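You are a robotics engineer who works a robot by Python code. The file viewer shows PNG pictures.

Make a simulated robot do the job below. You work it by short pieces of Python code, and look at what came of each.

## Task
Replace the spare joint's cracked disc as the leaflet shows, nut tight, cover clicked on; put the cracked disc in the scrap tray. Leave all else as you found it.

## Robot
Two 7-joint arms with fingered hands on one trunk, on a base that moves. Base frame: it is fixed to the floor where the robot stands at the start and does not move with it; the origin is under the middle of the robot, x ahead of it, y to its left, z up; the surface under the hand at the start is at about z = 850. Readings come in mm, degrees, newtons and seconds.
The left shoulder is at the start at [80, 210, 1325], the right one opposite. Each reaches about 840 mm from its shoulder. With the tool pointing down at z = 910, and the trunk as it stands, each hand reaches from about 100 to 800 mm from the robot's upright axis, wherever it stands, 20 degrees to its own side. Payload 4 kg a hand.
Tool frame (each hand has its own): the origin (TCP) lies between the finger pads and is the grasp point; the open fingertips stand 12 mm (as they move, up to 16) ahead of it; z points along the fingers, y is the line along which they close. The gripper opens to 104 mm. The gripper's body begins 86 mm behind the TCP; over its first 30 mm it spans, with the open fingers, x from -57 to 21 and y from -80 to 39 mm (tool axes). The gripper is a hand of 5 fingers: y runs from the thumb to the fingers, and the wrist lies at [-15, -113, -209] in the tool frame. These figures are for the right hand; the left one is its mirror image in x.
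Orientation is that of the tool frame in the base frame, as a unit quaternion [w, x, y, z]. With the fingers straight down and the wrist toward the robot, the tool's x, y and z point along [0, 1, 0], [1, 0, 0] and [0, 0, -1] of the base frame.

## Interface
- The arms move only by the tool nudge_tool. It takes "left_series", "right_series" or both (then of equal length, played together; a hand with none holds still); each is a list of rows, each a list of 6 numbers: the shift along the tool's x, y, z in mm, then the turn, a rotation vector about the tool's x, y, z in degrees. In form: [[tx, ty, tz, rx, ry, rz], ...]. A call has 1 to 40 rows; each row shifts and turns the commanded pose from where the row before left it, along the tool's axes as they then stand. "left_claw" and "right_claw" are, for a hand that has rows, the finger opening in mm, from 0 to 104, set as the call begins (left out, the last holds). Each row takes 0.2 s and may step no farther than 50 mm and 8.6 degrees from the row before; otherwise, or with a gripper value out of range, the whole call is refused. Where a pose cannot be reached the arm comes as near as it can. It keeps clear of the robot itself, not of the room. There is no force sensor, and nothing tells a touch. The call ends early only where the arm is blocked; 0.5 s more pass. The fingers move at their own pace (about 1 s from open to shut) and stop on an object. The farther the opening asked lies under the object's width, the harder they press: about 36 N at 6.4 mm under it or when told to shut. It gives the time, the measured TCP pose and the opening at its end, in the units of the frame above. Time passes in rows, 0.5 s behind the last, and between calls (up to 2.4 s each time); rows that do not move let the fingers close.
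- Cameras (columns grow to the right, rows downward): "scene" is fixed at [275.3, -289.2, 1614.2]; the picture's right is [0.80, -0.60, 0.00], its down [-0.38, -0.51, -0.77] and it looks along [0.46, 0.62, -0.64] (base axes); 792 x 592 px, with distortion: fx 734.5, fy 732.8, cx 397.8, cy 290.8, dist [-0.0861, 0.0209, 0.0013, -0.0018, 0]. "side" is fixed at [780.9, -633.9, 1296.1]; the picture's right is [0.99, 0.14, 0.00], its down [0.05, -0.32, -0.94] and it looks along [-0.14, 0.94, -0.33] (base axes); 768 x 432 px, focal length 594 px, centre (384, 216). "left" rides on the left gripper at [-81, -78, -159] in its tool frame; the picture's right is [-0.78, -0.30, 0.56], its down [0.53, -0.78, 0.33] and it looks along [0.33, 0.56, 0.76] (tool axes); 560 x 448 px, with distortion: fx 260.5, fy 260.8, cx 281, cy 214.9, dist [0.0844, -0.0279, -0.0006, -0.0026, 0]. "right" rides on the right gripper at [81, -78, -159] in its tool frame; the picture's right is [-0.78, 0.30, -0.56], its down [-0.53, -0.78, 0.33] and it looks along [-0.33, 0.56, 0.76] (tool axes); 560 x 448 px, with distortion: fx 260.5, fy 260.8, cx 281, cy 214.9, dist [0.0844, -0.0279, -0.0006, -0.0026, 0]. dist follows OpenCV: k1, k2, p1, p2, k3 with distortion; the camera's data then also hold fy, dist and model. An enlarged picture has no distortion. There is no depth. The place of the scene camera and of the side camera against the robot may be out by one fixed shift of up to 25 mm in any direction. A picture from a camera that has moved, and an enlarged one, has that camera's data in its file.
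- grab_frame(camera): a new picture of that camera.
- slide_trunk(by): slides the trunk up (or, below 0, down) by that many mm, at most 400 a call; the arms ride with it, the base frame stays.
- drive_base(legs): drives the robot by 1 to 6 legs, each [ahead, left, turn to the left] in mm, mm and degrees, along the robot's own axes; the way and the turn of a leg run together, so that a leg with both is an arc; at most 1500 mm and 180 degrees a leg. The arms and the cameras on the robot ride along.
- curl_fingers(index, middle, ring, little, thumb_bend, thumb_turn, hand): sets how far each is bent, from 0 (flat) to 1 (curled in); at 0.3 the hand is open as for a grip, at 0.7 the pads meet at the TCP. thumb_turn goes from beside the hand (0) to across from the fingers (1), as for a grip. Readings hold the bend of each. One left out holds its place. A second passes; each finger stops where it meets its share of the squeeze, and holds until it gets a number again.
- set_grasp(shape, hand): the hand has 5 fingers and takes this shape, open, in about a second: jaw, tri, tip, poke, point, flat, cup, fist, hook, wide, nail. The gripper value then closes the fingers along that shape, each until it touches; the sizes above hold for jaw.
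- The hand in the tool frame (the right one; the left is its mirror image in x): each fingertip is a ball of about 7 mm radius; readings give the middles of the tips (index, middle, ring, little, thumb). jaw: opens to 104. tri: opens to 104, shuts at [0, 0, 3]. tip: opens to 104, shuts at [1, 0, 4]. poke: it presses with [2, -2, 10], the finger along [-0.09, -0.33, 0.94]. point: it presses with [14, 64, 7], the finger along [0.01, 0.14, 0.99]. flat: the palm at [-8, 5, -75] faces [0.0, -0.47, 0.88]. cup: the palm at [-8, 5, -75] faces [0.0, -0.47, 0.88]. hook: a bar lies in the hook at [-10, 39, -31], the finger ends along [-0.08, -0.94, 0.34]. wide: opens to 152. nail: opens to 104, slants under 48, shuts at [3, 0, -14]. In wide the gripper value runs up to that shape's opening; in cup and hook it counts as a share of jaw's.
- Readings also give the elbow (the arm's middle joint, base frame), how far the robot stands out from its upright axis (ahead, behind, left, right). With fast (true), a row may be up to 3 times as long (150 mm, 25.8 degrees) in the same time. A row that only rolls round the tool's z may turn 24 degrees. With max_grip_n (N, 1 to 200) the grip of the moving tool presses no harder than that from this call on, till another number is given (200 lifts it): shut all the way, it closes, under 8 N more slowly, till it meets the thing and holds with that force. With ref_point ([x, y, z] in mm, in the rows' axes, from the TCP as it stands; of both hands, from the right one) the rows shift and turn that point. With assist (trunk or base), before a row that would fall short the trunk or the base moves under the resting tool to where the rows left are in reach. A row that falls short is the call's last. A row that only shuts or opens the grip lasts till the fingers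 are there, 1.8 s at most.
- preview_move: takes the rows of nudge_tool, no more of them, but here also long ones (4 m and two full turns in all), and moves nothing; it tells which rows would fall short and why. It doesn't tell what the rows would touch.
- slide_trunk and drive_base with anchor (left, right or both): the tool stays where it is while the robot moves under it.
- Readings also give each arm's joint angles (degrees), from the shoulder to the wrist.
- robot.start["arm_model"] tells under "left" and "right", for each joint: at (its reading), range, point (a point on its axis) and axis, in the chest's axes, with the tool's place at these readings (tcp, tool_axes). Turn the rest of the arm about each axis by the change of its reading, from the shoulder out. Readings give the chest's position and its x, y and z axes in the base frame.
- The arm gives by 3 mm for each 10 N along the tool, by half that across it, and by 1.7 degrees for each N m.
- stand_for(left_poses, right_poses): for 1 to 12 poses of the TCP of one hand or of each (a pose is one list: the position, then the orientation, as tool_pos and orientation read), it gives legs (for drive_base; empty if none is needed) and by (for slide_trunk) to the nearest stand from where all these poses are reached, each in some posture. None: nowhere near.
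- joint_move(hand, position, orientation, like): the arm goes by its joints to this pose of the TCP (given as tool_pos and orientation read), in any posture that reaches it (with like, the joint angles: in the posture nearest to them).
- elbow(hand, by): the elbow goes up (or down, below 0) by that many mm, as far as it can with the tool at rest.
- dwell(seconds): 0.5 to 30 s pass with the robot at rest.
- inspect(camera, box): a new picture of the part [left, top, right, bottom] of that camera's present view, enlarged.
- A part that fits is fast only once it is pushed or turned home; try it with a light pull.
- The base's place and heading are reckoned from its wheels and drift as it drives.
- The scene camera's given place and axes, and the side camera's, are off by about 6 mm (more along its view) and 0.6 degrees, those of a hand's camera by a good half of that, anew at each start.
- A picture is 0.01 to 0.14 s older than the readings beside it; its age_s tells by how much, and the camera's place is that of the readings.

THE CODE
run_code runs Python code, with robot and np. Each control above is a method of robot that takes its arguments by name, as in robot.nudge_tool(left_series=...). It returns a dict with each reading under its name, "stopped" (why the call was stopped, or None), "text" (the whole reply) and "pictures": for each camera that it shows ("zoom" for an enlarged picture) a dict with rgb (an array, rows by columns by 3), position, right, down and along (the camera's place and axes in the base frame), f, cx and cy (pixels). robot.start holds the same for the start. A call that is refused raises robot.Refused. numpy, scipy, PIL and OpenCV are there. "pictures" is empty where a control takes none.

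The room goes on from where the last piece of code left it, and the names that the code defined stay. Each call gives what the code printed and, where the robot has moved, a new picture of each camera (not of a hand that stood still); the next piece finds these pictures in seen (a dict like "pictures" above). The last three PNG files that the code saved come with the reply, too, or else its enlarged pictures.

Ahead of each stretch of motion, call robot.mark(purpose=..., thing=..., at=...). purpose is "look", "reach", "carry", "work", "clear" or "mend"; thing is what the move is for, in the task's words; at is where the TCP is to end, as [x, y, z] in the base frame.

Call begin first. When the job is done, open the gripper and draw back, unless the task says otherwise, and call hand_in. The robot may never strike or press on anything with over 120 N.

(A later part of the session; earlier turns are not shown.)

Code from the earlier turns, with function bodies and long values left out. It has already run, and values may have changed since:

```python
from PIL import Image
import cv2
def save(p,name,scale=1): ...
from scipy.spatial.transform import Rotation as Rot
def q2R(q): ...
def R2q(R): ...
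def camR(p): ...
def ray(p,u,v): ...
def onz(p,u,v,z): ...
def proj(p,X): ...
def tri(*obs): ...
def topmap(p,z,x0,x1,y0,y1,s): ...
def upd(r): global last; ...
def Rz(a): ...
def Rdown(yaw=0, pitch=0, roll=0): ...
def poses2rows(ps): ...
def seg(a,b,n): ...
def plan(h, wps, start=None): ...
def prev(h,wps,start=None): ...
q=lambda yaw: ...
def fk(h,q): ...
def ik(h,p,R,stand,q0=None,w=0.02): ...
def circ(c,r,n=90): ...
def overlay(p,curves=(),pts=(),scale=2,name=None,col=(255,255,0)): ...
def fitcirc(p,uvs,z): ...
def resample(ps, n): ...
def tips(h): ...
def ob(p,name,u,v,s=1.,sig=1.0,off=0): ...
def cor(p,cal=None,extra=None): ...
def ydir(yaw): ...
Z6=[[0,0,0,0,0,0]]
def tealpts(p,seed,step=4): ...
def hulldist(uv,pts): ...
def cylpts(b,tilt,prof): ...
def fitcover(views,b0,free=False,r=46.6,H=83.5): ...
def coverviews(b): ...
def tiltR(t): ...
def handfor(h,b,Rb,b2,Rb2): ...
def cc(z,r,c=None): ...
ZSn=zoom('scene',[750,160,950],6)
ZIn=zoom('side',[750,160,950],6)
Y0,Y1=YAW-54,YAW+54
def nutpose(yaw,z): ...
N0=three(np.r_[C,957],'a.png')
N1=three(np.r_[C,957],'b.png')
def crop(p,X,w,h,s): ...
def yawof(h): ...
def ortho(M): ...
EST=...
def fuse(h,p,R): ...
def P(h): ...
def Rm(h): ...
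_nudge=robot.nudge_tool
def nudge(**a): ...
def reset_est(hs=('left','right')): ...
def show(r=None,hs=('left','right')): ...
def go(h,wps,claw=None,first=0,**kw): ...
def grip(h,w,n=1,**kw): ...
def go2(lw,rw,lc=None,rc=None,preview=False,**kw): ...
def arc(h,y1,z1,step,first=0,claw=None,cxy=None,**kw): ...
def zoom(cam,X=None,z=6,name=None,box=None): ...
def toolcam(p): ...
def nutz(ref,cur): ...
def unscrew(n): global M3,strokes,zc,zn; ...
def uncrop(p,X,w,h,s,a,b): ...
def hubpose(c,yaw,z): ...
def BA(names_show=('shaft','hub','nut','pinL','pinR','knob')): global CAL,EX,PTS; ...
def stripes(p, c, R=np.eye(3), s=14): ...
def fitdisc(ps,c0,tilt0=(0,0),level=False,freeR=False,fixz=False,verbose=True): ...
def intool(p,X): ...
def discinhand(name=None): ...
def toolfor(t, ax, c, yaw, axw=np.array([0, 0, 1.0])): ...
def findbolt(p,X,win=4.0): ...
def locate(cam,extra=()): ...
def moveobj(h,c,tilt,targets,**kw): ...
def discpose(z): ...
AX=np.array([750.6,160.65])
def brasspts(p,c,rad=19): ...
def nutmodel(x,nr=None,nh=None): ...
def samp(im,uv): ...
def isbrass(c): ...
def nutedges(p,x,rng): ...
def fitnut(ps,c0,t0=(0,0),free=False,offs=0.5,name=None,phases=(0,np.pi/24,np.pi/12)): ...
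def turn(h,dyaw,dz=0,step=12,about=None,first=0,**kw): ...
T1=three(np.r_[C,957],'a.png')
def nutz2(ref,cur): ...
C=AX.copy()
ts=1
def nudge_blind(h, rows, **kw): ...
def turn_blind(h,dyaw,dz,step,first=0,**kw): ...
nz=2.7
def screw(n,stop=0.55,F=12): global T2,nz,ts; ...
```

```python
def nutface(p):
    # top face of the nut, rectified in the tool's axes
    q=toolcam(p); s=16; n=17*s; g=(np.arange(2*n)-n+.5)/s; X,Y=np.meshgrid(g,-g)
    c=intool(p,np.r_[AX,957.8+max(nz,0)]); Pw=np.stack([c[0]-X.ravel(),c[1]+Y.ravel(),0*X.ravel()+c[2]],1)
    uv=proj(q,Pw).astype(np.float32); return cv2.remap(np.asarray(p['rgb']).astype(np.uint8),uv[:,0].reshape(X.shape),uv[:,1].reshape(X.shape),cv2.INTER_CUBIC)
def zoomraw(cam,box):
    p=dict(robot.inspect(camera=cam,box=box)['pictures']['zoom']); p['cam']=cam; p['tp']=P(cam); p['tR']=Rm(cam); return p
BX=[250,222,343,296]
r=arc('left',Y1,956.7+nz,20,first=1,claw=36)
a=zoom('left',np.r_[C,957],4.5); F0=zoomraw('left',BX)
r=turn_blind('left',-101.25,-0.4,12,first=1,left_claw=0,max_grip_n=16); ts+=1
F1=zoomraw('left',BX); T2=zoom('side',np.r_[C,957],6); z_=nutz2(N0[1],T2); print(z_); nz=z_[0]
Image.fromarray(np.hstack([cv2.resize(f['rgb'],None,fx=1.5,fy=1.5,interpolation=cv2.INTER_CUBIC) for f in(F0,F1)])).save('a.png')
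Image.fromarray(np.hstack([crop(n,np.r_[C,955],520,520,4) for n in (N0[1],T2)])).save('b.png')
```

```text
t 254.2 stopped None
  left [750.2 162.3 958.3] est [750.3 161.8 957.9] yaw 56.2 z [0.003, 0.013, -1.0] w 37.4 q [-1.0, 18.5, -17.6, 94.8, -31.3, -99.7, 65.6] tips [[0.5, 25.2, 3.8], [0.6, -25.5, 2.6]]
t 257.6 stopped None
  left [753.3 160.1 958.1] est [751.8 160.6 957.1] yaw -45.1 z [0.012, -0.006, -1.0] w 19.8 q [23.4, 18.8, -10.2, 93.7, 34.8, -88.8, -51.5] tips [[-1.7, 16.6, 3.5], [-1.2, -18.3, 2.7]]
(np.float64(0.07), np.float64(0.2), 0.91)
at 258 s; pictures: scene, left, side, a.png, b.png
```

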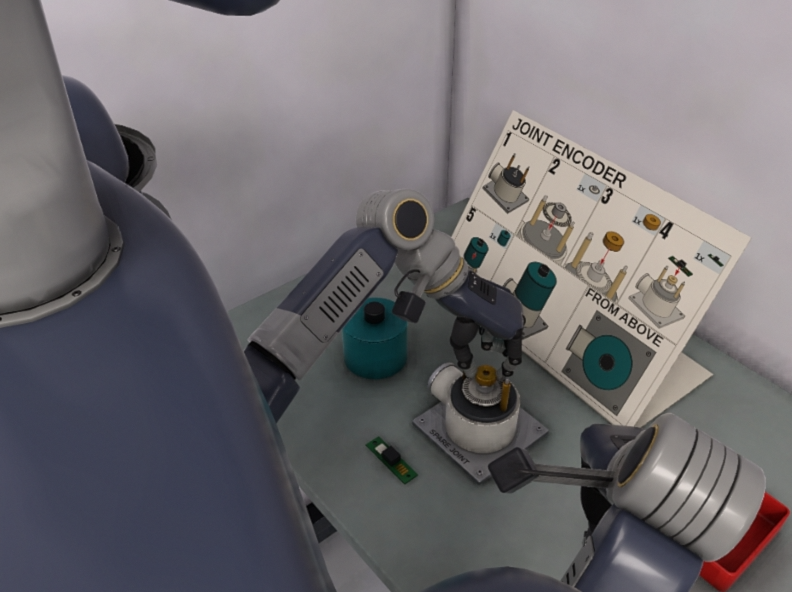

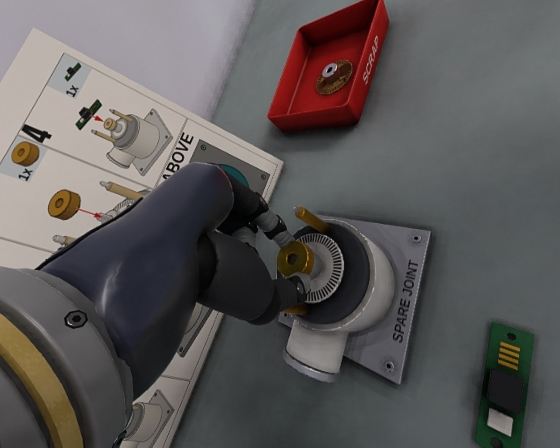

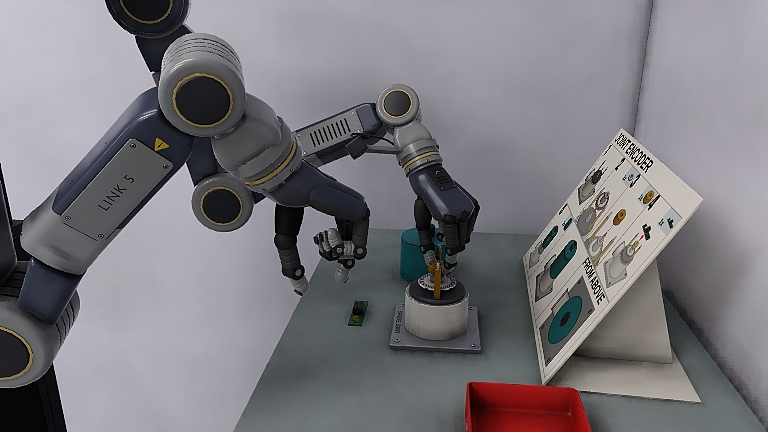

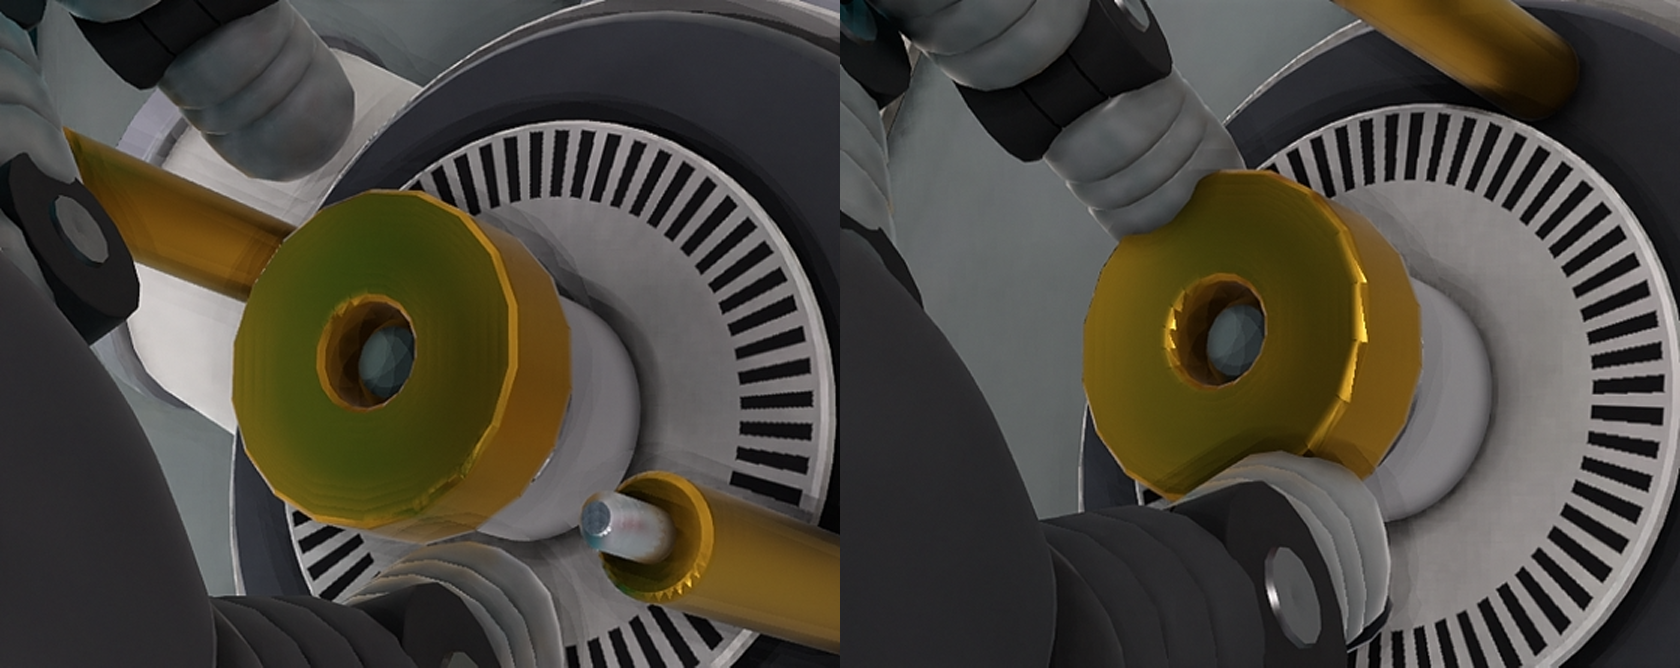

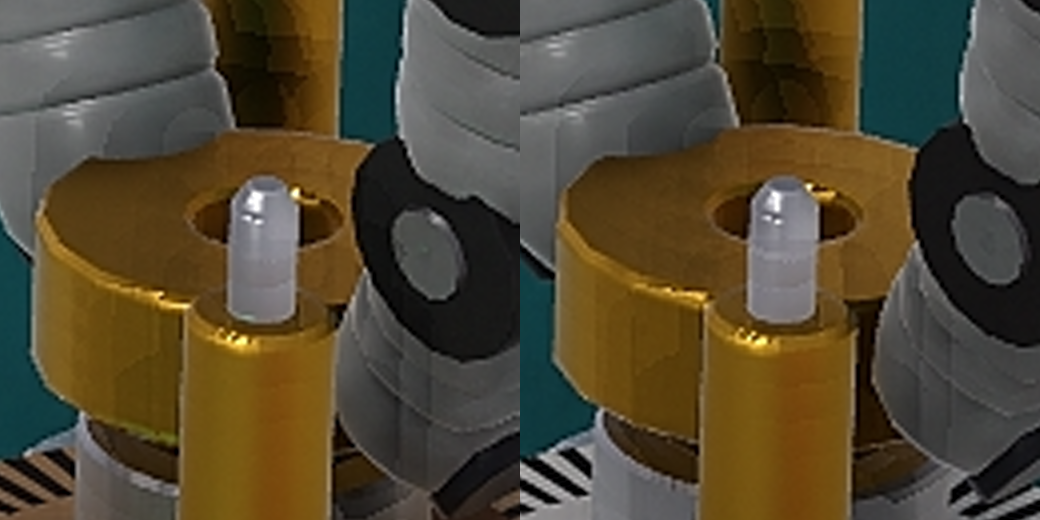

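```python
r=arc('left',Y1,956.7,20,first=1,claw=36)
a=zoom('left',np.r_[C,957],4.5); F0=zoomraw('left',BX); Fs=[F0]; Cs=[]
r=turn_blind('left',-33.75,-0.1,8.5,first=1,left_claw=0,max_grip_n=22); Fs.append(zoomraw('left',BX))
r=turn_blind('left',-33.75,-0.1,8.5); Fs.append(zoomraw('left',BX))
T2=zoom('side',np.r_[C,957],6)
def showF(Fs,name): Image.fromarray(np.hstack([cv2.resize(f['rgb'][60:400,100:420],None,fx=1.8,fy=1.8,interpolation=cv2.INTER_CUBIC) for f in Fs])).save(name)
showF(Fs,'a.png')
Image.fromarray(np.hstack([crop(n,np.r_[C,955],520,520,4) for n in (N1[1],T2)])).save('b.png')
```

```text
t 260.5 stopped None
  left [749.3 161.9 957. ] est [749.7 161.6 956.9] yaw 56.4 z [0.009, 0.012, -1.0] w 36.3 q [0.1, 18.4, -18.9, 94.8, -31.0, -99.7, 66.3] tips [[-0.5, 24.7, 4.3], [-0.8, -26.6, 2.7]]
t 262.8 stopped None
  left [750.5 161.1 956.5] est [751.1 161.9 957. ] yaw 22.6 z [0.013, 0.005, -1.0] w 18.7 q [9.4, 9.7, -17.4, 104.6, -15.9, -80.5, 29.0] tips [[0.7, 14.5, 3.6], [-0.9, -19.1, 2.8]]
t 264.0 stopped None
  left [751.6 161.1 956.9] est [751.7 161.4 956.9] yaw -11.2 z [0.014, -0.004, -1.0] w 18.7 q [18.4, 10.3, -13.0, 103.8, 12.5, -77.4, -14.8] tips [[0.5, 15.9, 4.5], [-0.9, -19.1, 2.8]]
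at 264 s; pictures: scene, left, side, a.png, b.png
```

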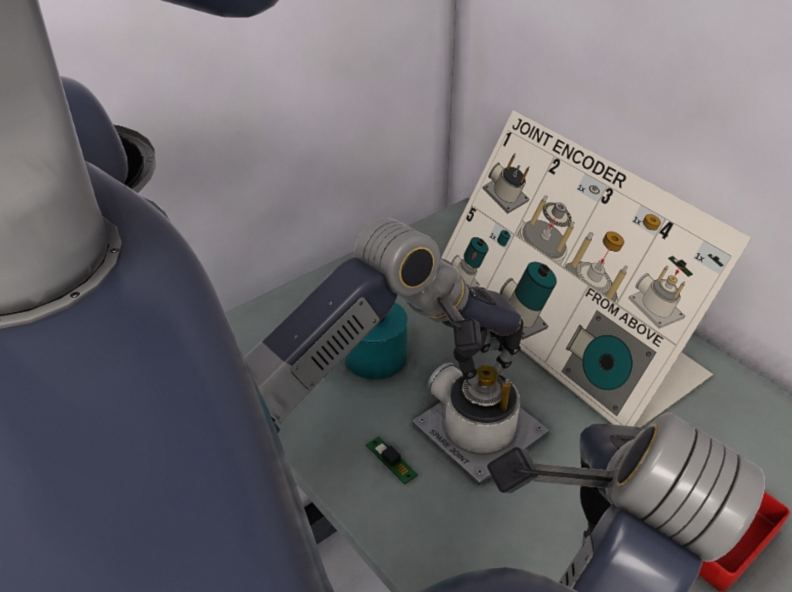

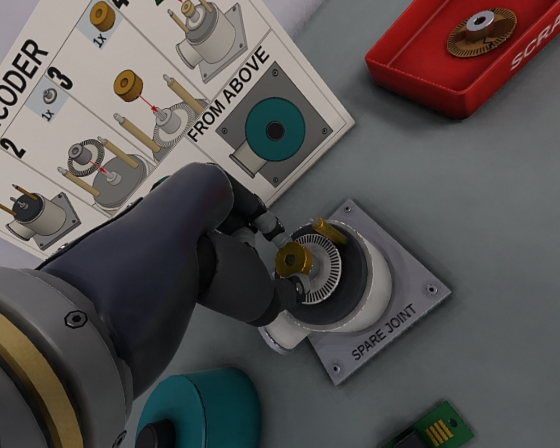

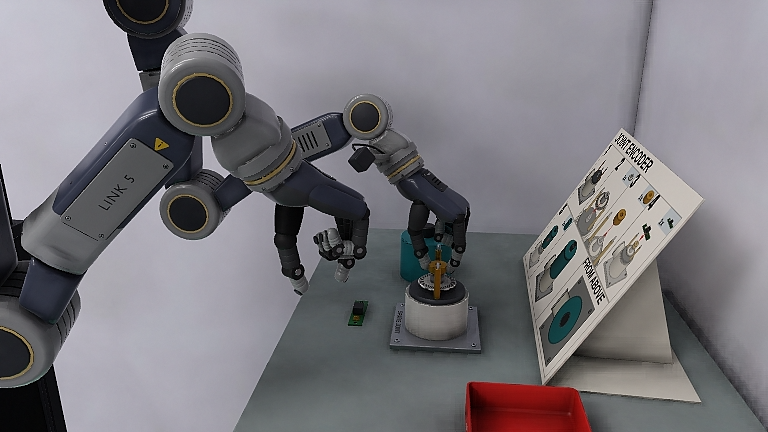

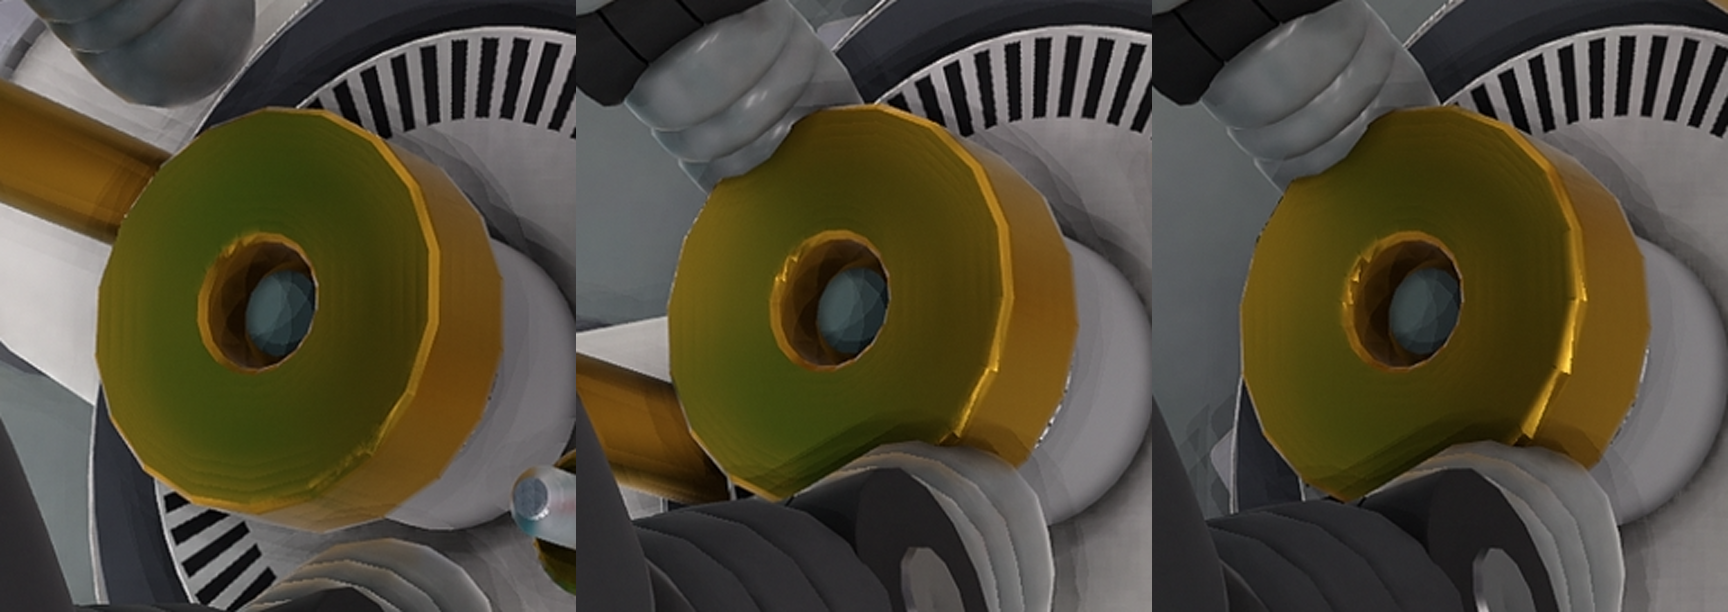

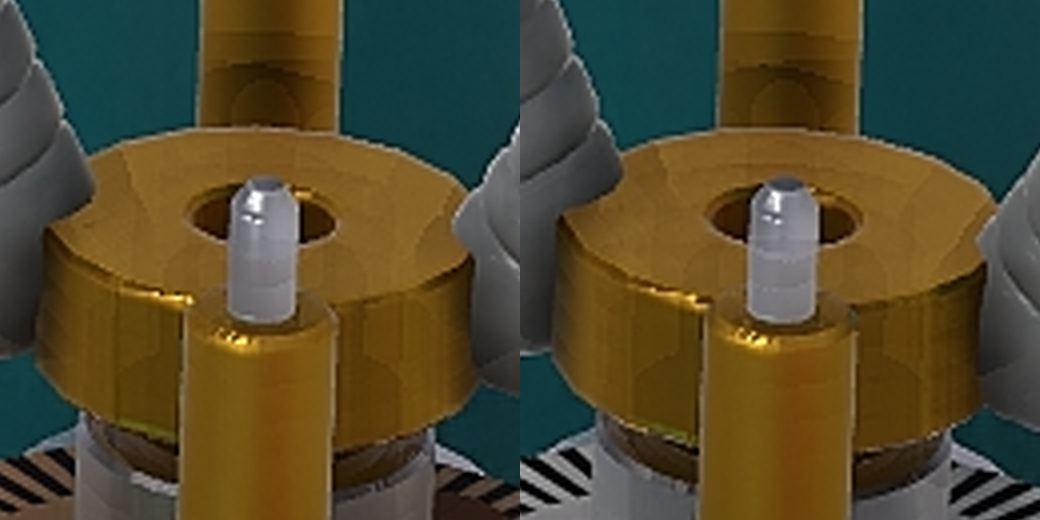

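```python
r=turn_blind('left',-17,-0.05,6); Fs.append(zoomraw('left',BX))
r=turn_blind('left',-17,-0.05,6); Fs.append(zoomraw('left',BX))
T2=zoom('side',np.r_[C,957],6); print(nutz2(N0[1],T2))
showF(Fs[2:],'a.png')
Image.fromarray(np.hstack([crop(n,np.r_[C,955],520,520,4) for n in (N0[1],T2)])).save('b.png')
```

```text
t 264.9 stopped None
  left [751.6 160.7 957.4] est [751.9 161.1 956.8] yaw -28.2 z [0.012, -0.007, -1.0] w 18.7 q [21.9, 13.6, -11.7, 99.8, 25.2, -81.6, -34.5] tips [[0.5, 15.9, 4.5], [-0.9, -19.1, 2.8]]
t 265.8 stopped None
  left [752.8 159.1 956.8] est [752.  160.7 956.8] yaw -45.2 z [0.009, -0.011, -1.0] w 18.7 q [24.2, 19.1, -11.7, 93.3, 35.0, -88.9, -50.9] tips [[0.5, 15.9, 4.5], [-0.9, -19.1, 2.8]]
(np.float64(0.0), np.float64(0.0), 0.89)
at 266 s; pictures: scene, left, side, a.png, b.png
```

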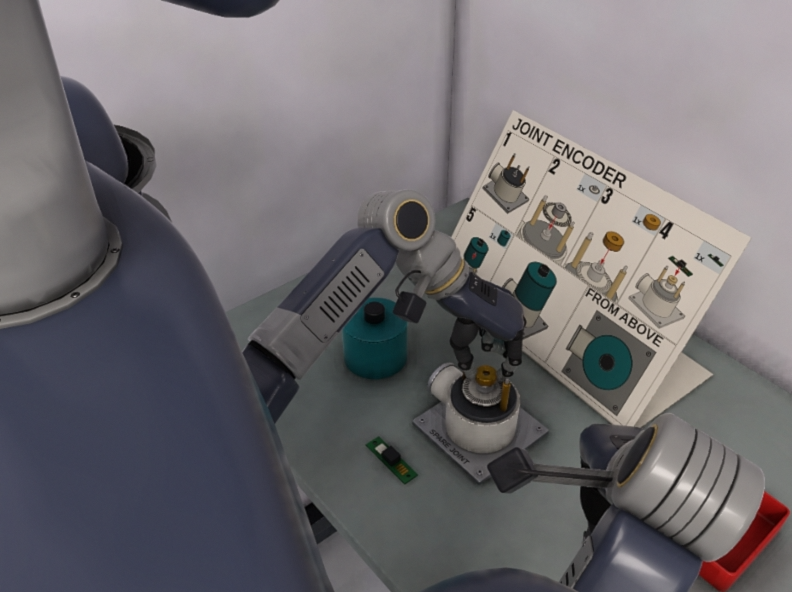

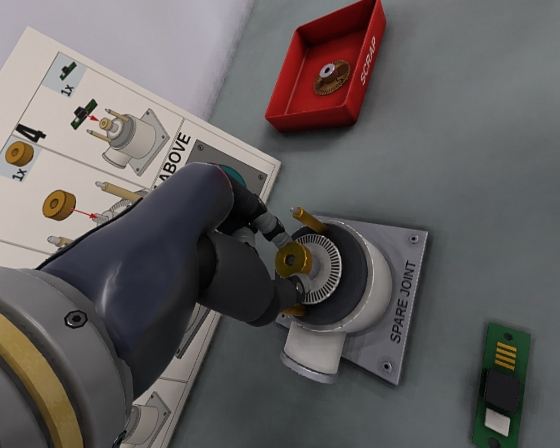

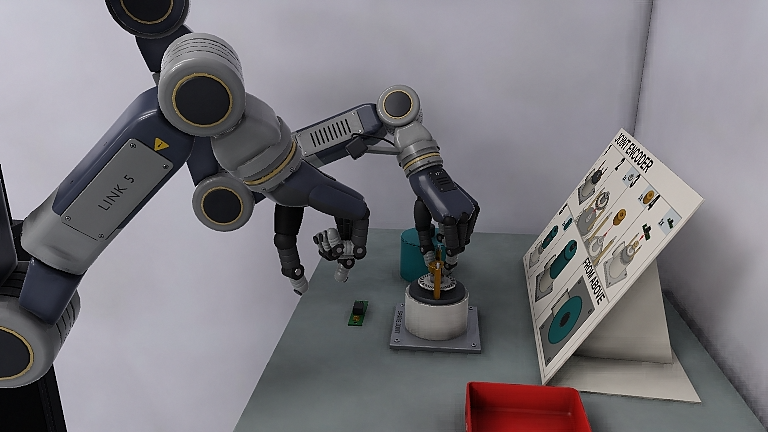

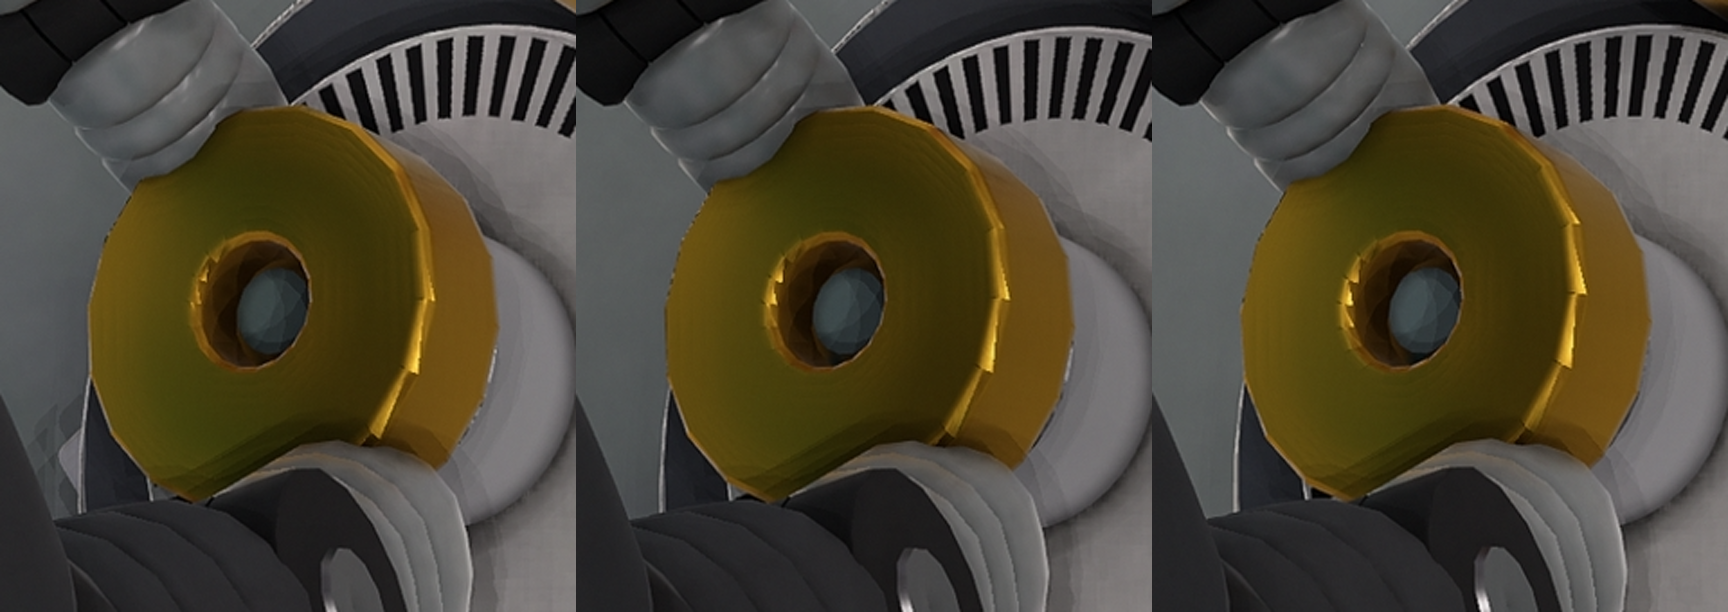

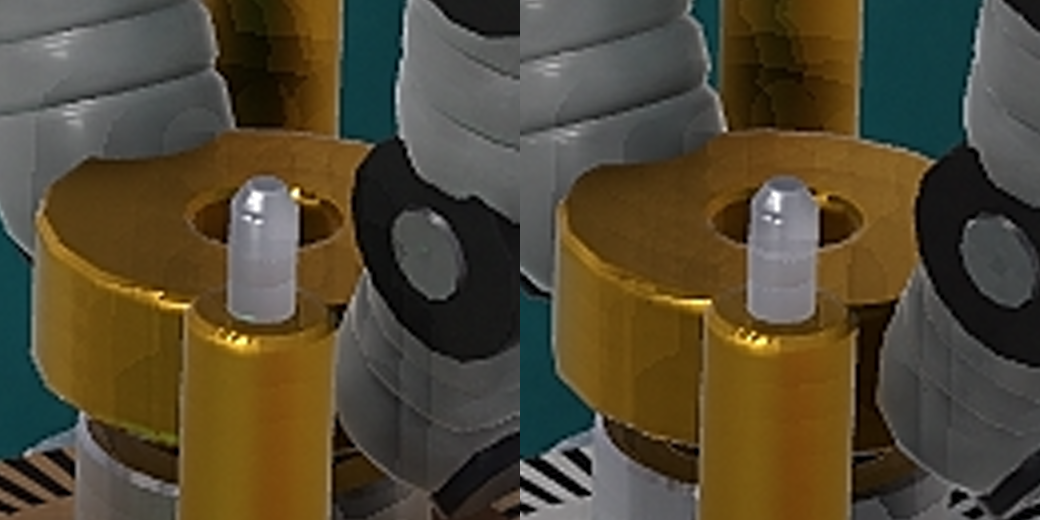

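```python
r=arc('left',30,956.5,20,first=1,claw=36)
a=zoom('left',np.r_[C,957],4.5); Fs=[]; Cs=[zoom('scene',np.r_[C,955],6)]; Is=[zoom('side',np.r_[C,955],6)]
r=nudge_blind('left',Z6*2,left_claw=0,max_grip_n=22); Fs.append(zoomraw('left',BX))
for i in range(2):
    r=turn_blind('left',-15,0,5); Fs.append(zoomraw('left',BX)); Is.append(zoom('side',np.r_[C,955],6))
showF(Fs,'a.png')
Image.fromarray(np.hstack([crop(n,np.r_[C,955],520,520,4) for n in Is])).save('b.png')
```

```text
t 268.3 stopped None
  left [749.9 159.3 957. ] est [750.1 159.8 956.9] yaw 30.0 z [0.016, 0.009, -1.0] w 35.1 q [5.5, 10.9, -16.7, 103.3, -21.3, -84.1, 38.5] tips [[-0.2, 26.6, 5.0], [0.1, -26.1, 3.8]]
t 270.6 stopped None
  left [750.  159.3 956.6] est [749.9 160.2 956.6] yaw 30.0 z [0.016, 0.009, -1.0] w 19.6 q [5.6, 10.9, -16.7, 103.2, -21.3, -84.1, 38.4] tips [[-0.2, 16.8, 3.8], [0.1, -17.8, 2.5]]
t 271.5 stopped None
  left [750.  160.2 956.1] est [749.8 160.4 956.6] yaw 15.0 z [0.017, 0.004, -1.0] w 19.6 q [9.7, 9.0, -14.9, 105.4, -10.7, -78.6, 19.9] tips [[-0.2, 16.8, 3.8], [-1.9, -17.9, 2.5]]
t 272.5 stopped None
  left [749.5 160.9 957.6] est [749.8 160.6 956.6] yaw 0.0 z [0.018, -0.0, -1.0] w 18.8 q [14.1, 8.5, -12.6, 105.7, 2.4, -76.1, -0.5] tips [[-0.2, 16.8, 3.8], [-3.5, -17.1, 3.4]]
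at 272 s; pictures: scene, left, side, a.png, b.png
```

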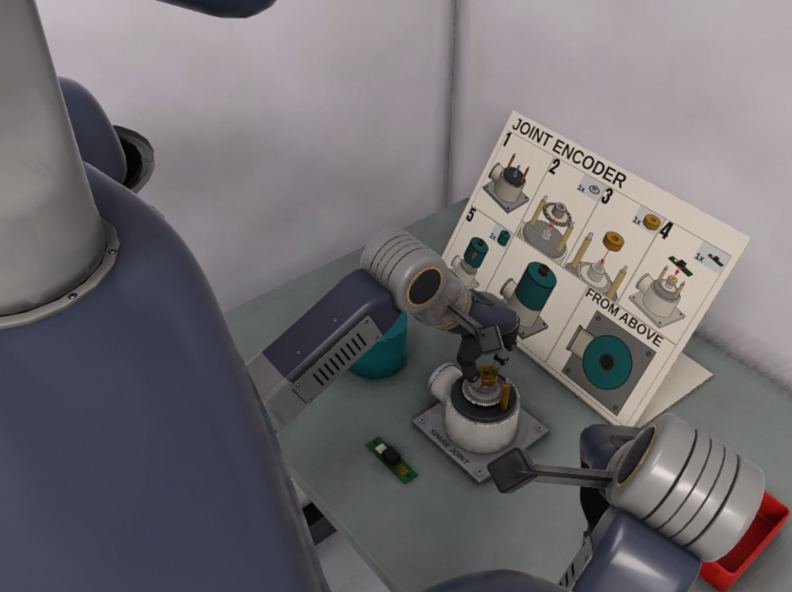

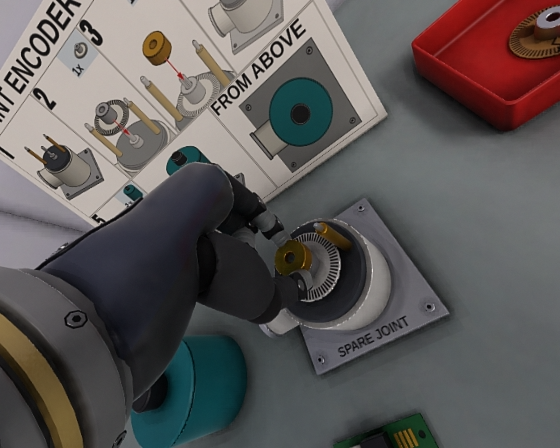

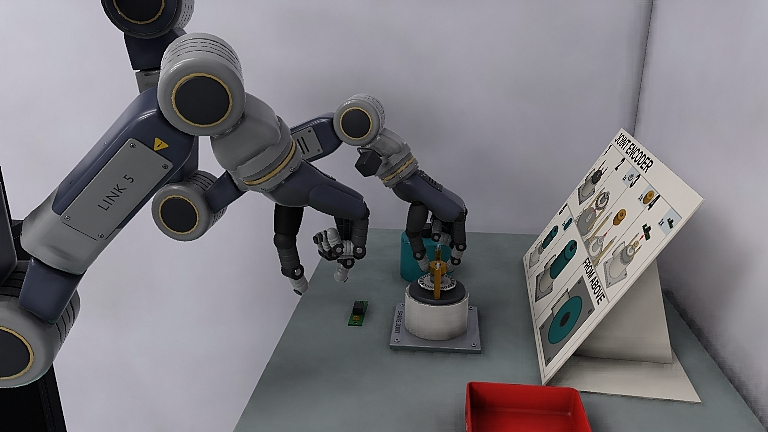

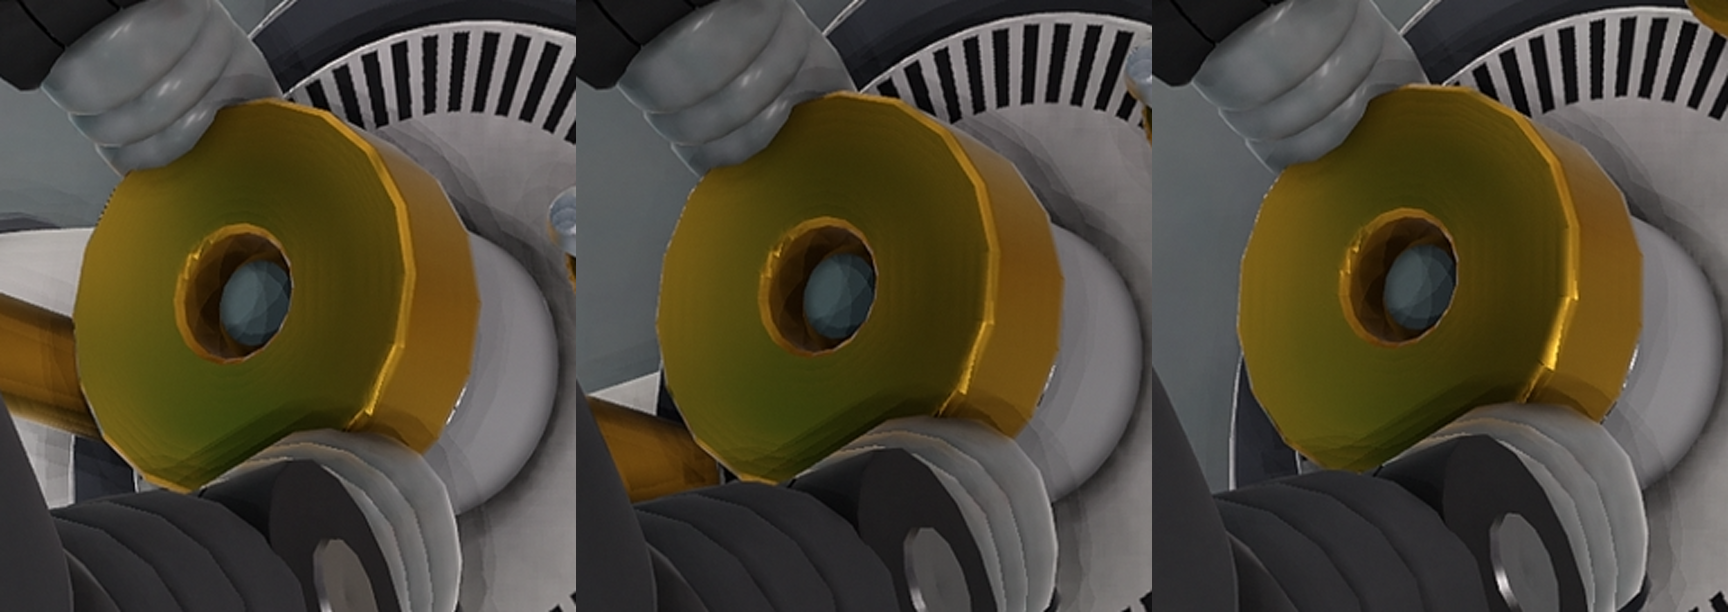

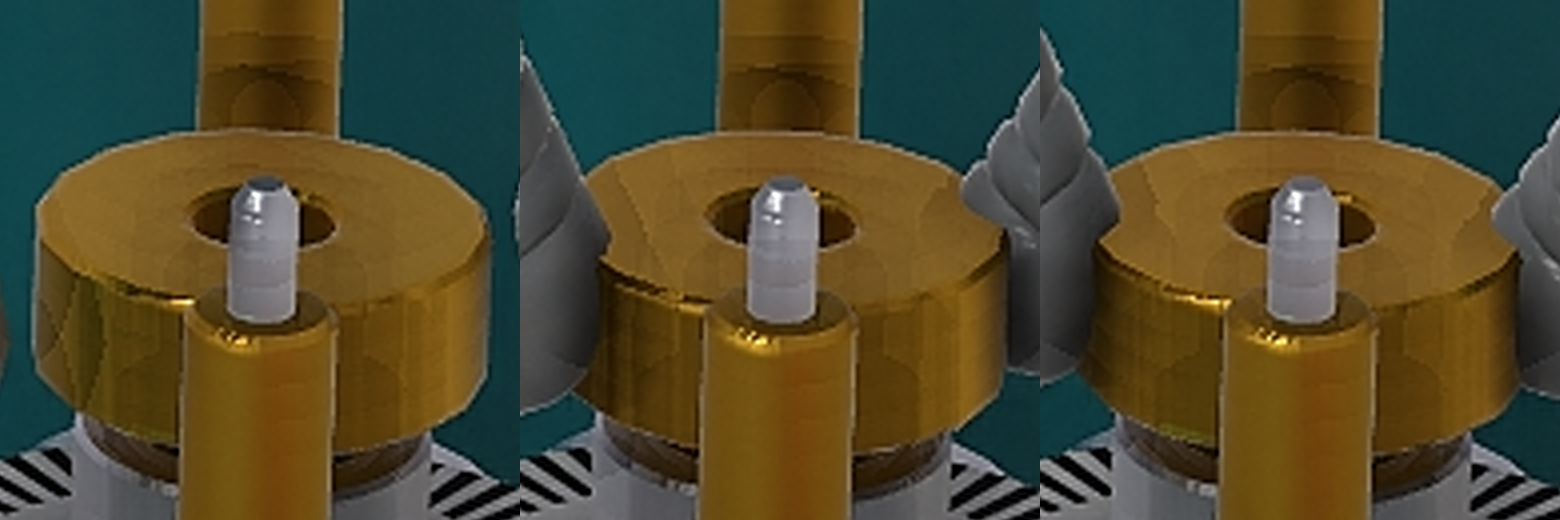

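```python
for i in range(2):
    r=turn_blind('left',-14,0,5); Fs.append(zoomraw('left',BX)); Is.append(zoom('side',np.r_[C,955],6))
showF(Fs[2:],'a.png')
Image.fromarray(np.hstack([crop(n,np.r_[C,955],520,520,4) for n in Is[2:]])).save('b.png')
```

```text
t 273.4 stopped None
  left [749.9 161.3 957.6] est [749.8 160.8 956.6] yaw -14.0 z [0.017, -0.005, -1.0] w 18.8 q [17.6, 10.1, -11.0, 104.0, 14.1, -77.6, -18.2] tips [[0.1, 19.0, 4.0], [-4.1, -18.1, 3.4]]
t 274.4 stopped None
  left [752.1 165.5 957.6] est [749.9 161.  956.6] yaw -28.0 z [0.016, -0.009, -1.0] w 18.8 q [20.7, 13.7, -9.7, 99.9, 24.7, -82.3, -34.4] tips [[0.2, 17.3, 4.2], [3.4, -15.1, 1.9]]
at 274 s; pictures: scene, left, side, a.png, b.png
```

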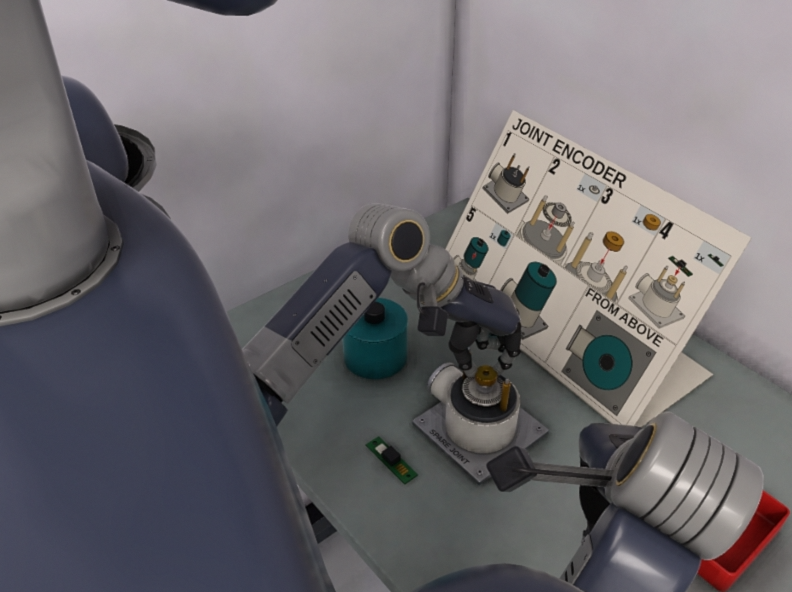

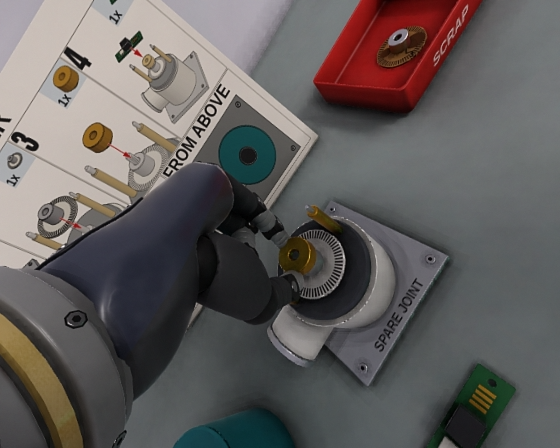

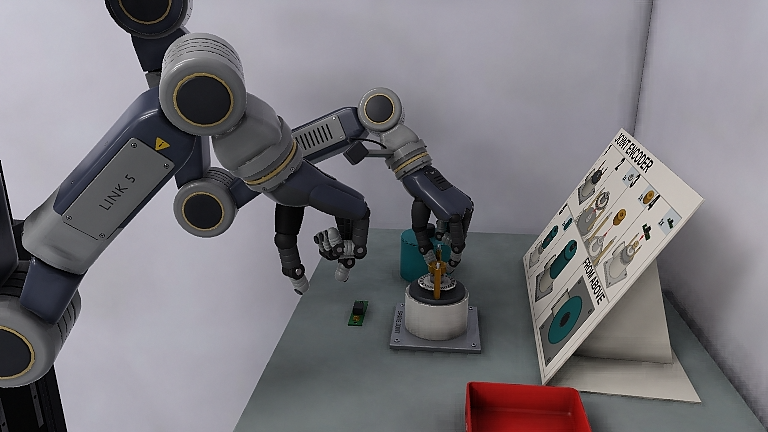

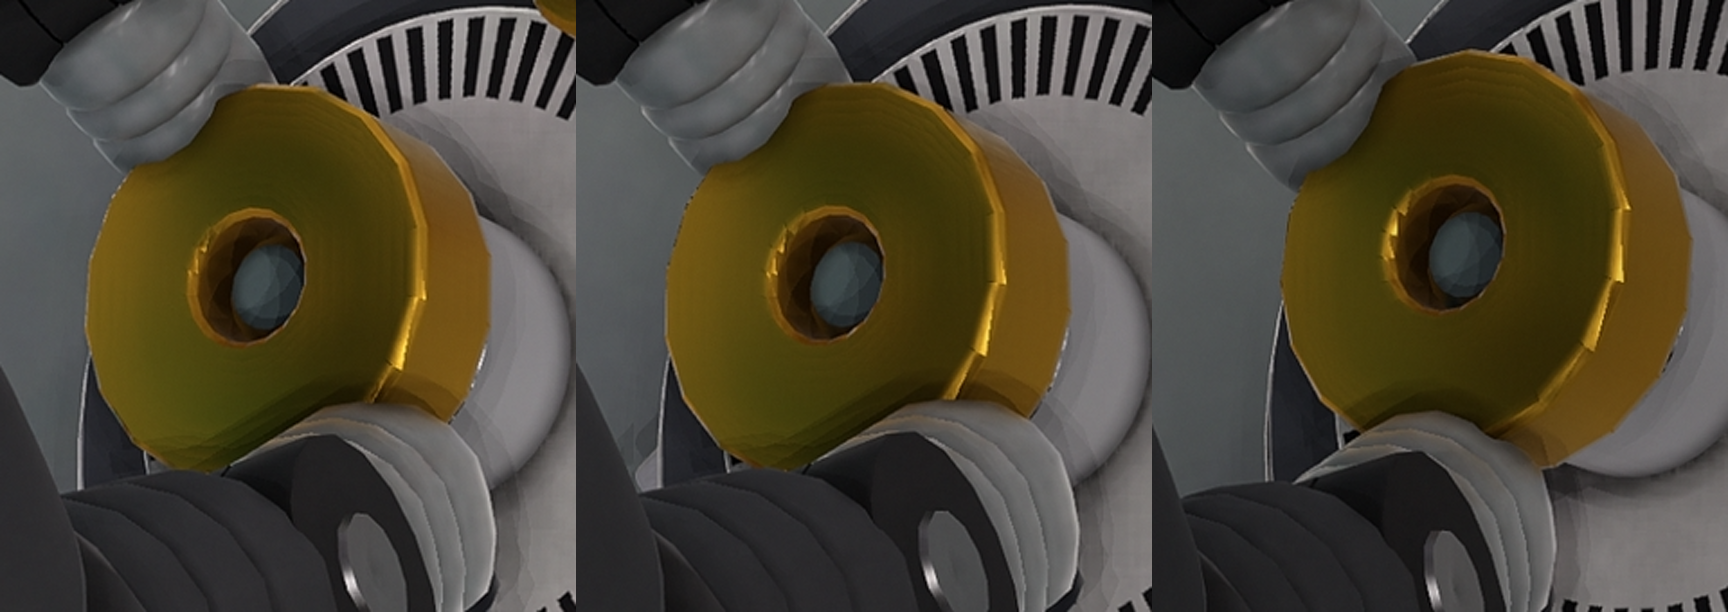

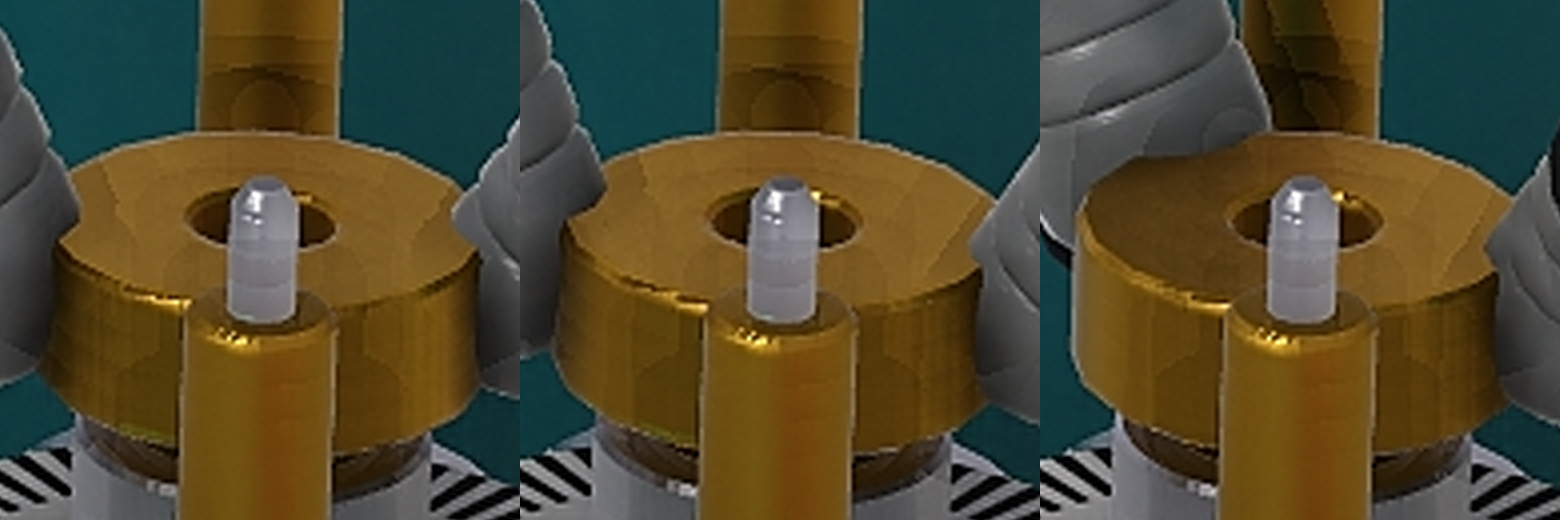

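```python
r=grip('left',37)
a=zoom('left',np.r_[C,957],4.5); print(P('left'))
TI=zoom('side',[750,160,950],6); TS=zoom('scene',[750,160,950],6)
def subshift(ref,cur,box,X):
    a=crop(ref,X,520,520,4).astype(np.float32); b=crop(cur,X,520,520,4).astype(np.float32); l,t,r_,b_=box
    res=cv2.matchTemplate(b[t-20:b_+20,l-8:r_+8],a[t:b_,l:r_],cv2.TM_CCOEFF_NORMED); k=np.unravel_index(res.argmax(),res.shape)
    s=4*np.linalg.norm(proj(cor(ref),X)-proj(cor(ref),X+[0,0,1])); return round((20-k[0])/s,2),round(float(res.max()),2)
X=np.r_[C,955]
print([subshift(ZIn,TI,bx,X) for bx in [(60,380,175,440),(340,390,430,460),(150,110,400,165),(300,190,360,260)]])
print([subshift(ZSn,TS,bx,X) for bx in [(150,330,370,400),(150,400,370,480),(170,130,350,300)]])
Image.fromarray(np.vstack([np.hstack([crop(n,X,520,520,4) for n in (ZIn,TI)]),np.hstack([crop(n,X,520,520,3.2) for n in (ZSn,TS)])])).save('a.png')
```

```text
t 275.9 stopped None
  left [749.7 160.5 957.4] est [749.8 160.7 957.1] yaw -28.1 z [0.008, -0.01, -1.0] w 39.0 q [20.5, 13.7, -9.9, 99.8, 25.0, -82.7, -34.4] tips [[-0.3, 25.5, 4.1], [0.1, -27.1, 2.9]]
[749.5 161.  957.1]
[(np.float64(0.0), 0.82), (np.float64(-0.27), 0.6), (np.float64(0.0), 0.97), (np.float64(0.0), 0.94)]
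[(np.float64(-0.15), 0.9), (np.float64(-0.08), 0.92), (np.float64(0.0), 0.92)]
at 276 s; pictures: scene, left, side, a.png
```

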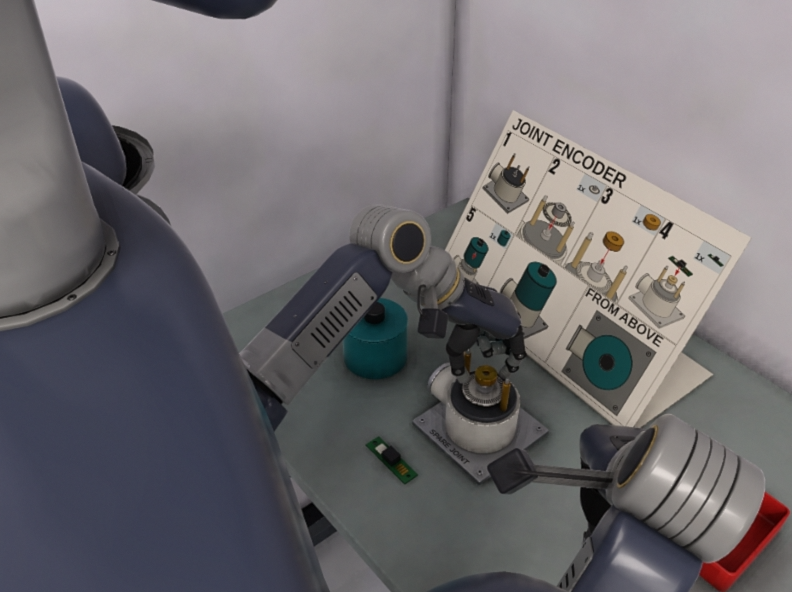

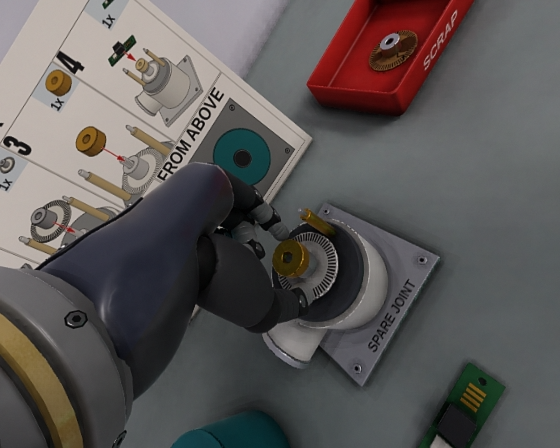

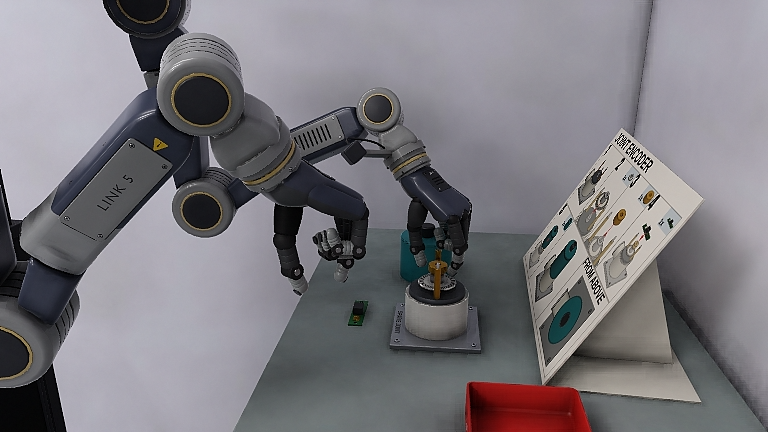

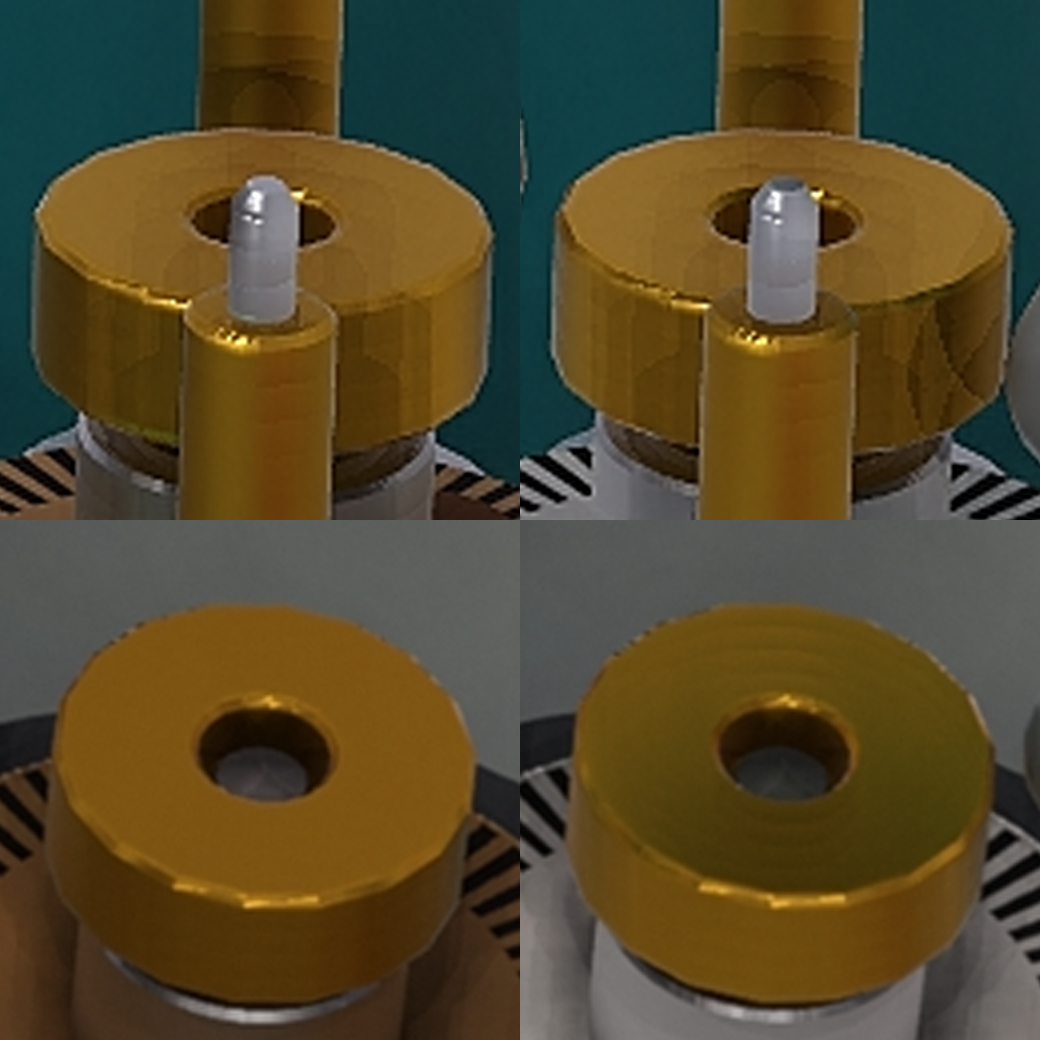

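```python
pn,Rn=nutpose(yawof('left'),956.6)
r=nudge_blind('left',poses2rows([(P('left'),Rm('left')),(pn,Rn)])+Z6*3,left_claw=0,max_grip_n=32); G0=zoomraw('left',BX); I0=zoom('scene',[750,160,950],6)
r=turn_blind('left',-14,0,5); G1=zoomraw('left',BX); I1=zoom('scene',[750,160,950],6)
showF([G0,G1],'a.png')
Image.fromarray(np.hstack([crop(n,X,520,520,3.2) for n in (TS,I0,I1)])).save('b.png')
```

```text
t 277.2 stopped None
  left [750.7 160.9 956.4] est [751.  160.9 956.6] yaw -28.1 z [0.012, -0.007, -1.0] w 23.0 q [20.6, 13.4, -9.9, 99.8, 25.0, -81.8, -34.9] tips [[-1.8, 16.9, 2.9], [1.7, -17.4, 3.3]]
t 278.1 stopped None
  left [752.1 161.7 955.7] est [751.  160.8 956.6] yaw -42.1 z [0.01, -0.009, -1.0] w 20.6 q [25.1, 18.0, -12.7, 94.7, 33.8, -87.3, -48.0] tips [[0.0, 16.4, 3.5], [-3.3, -17.5, 2.0]]
at 278 s; pictures: scene, left, side, a.png, b.png
```

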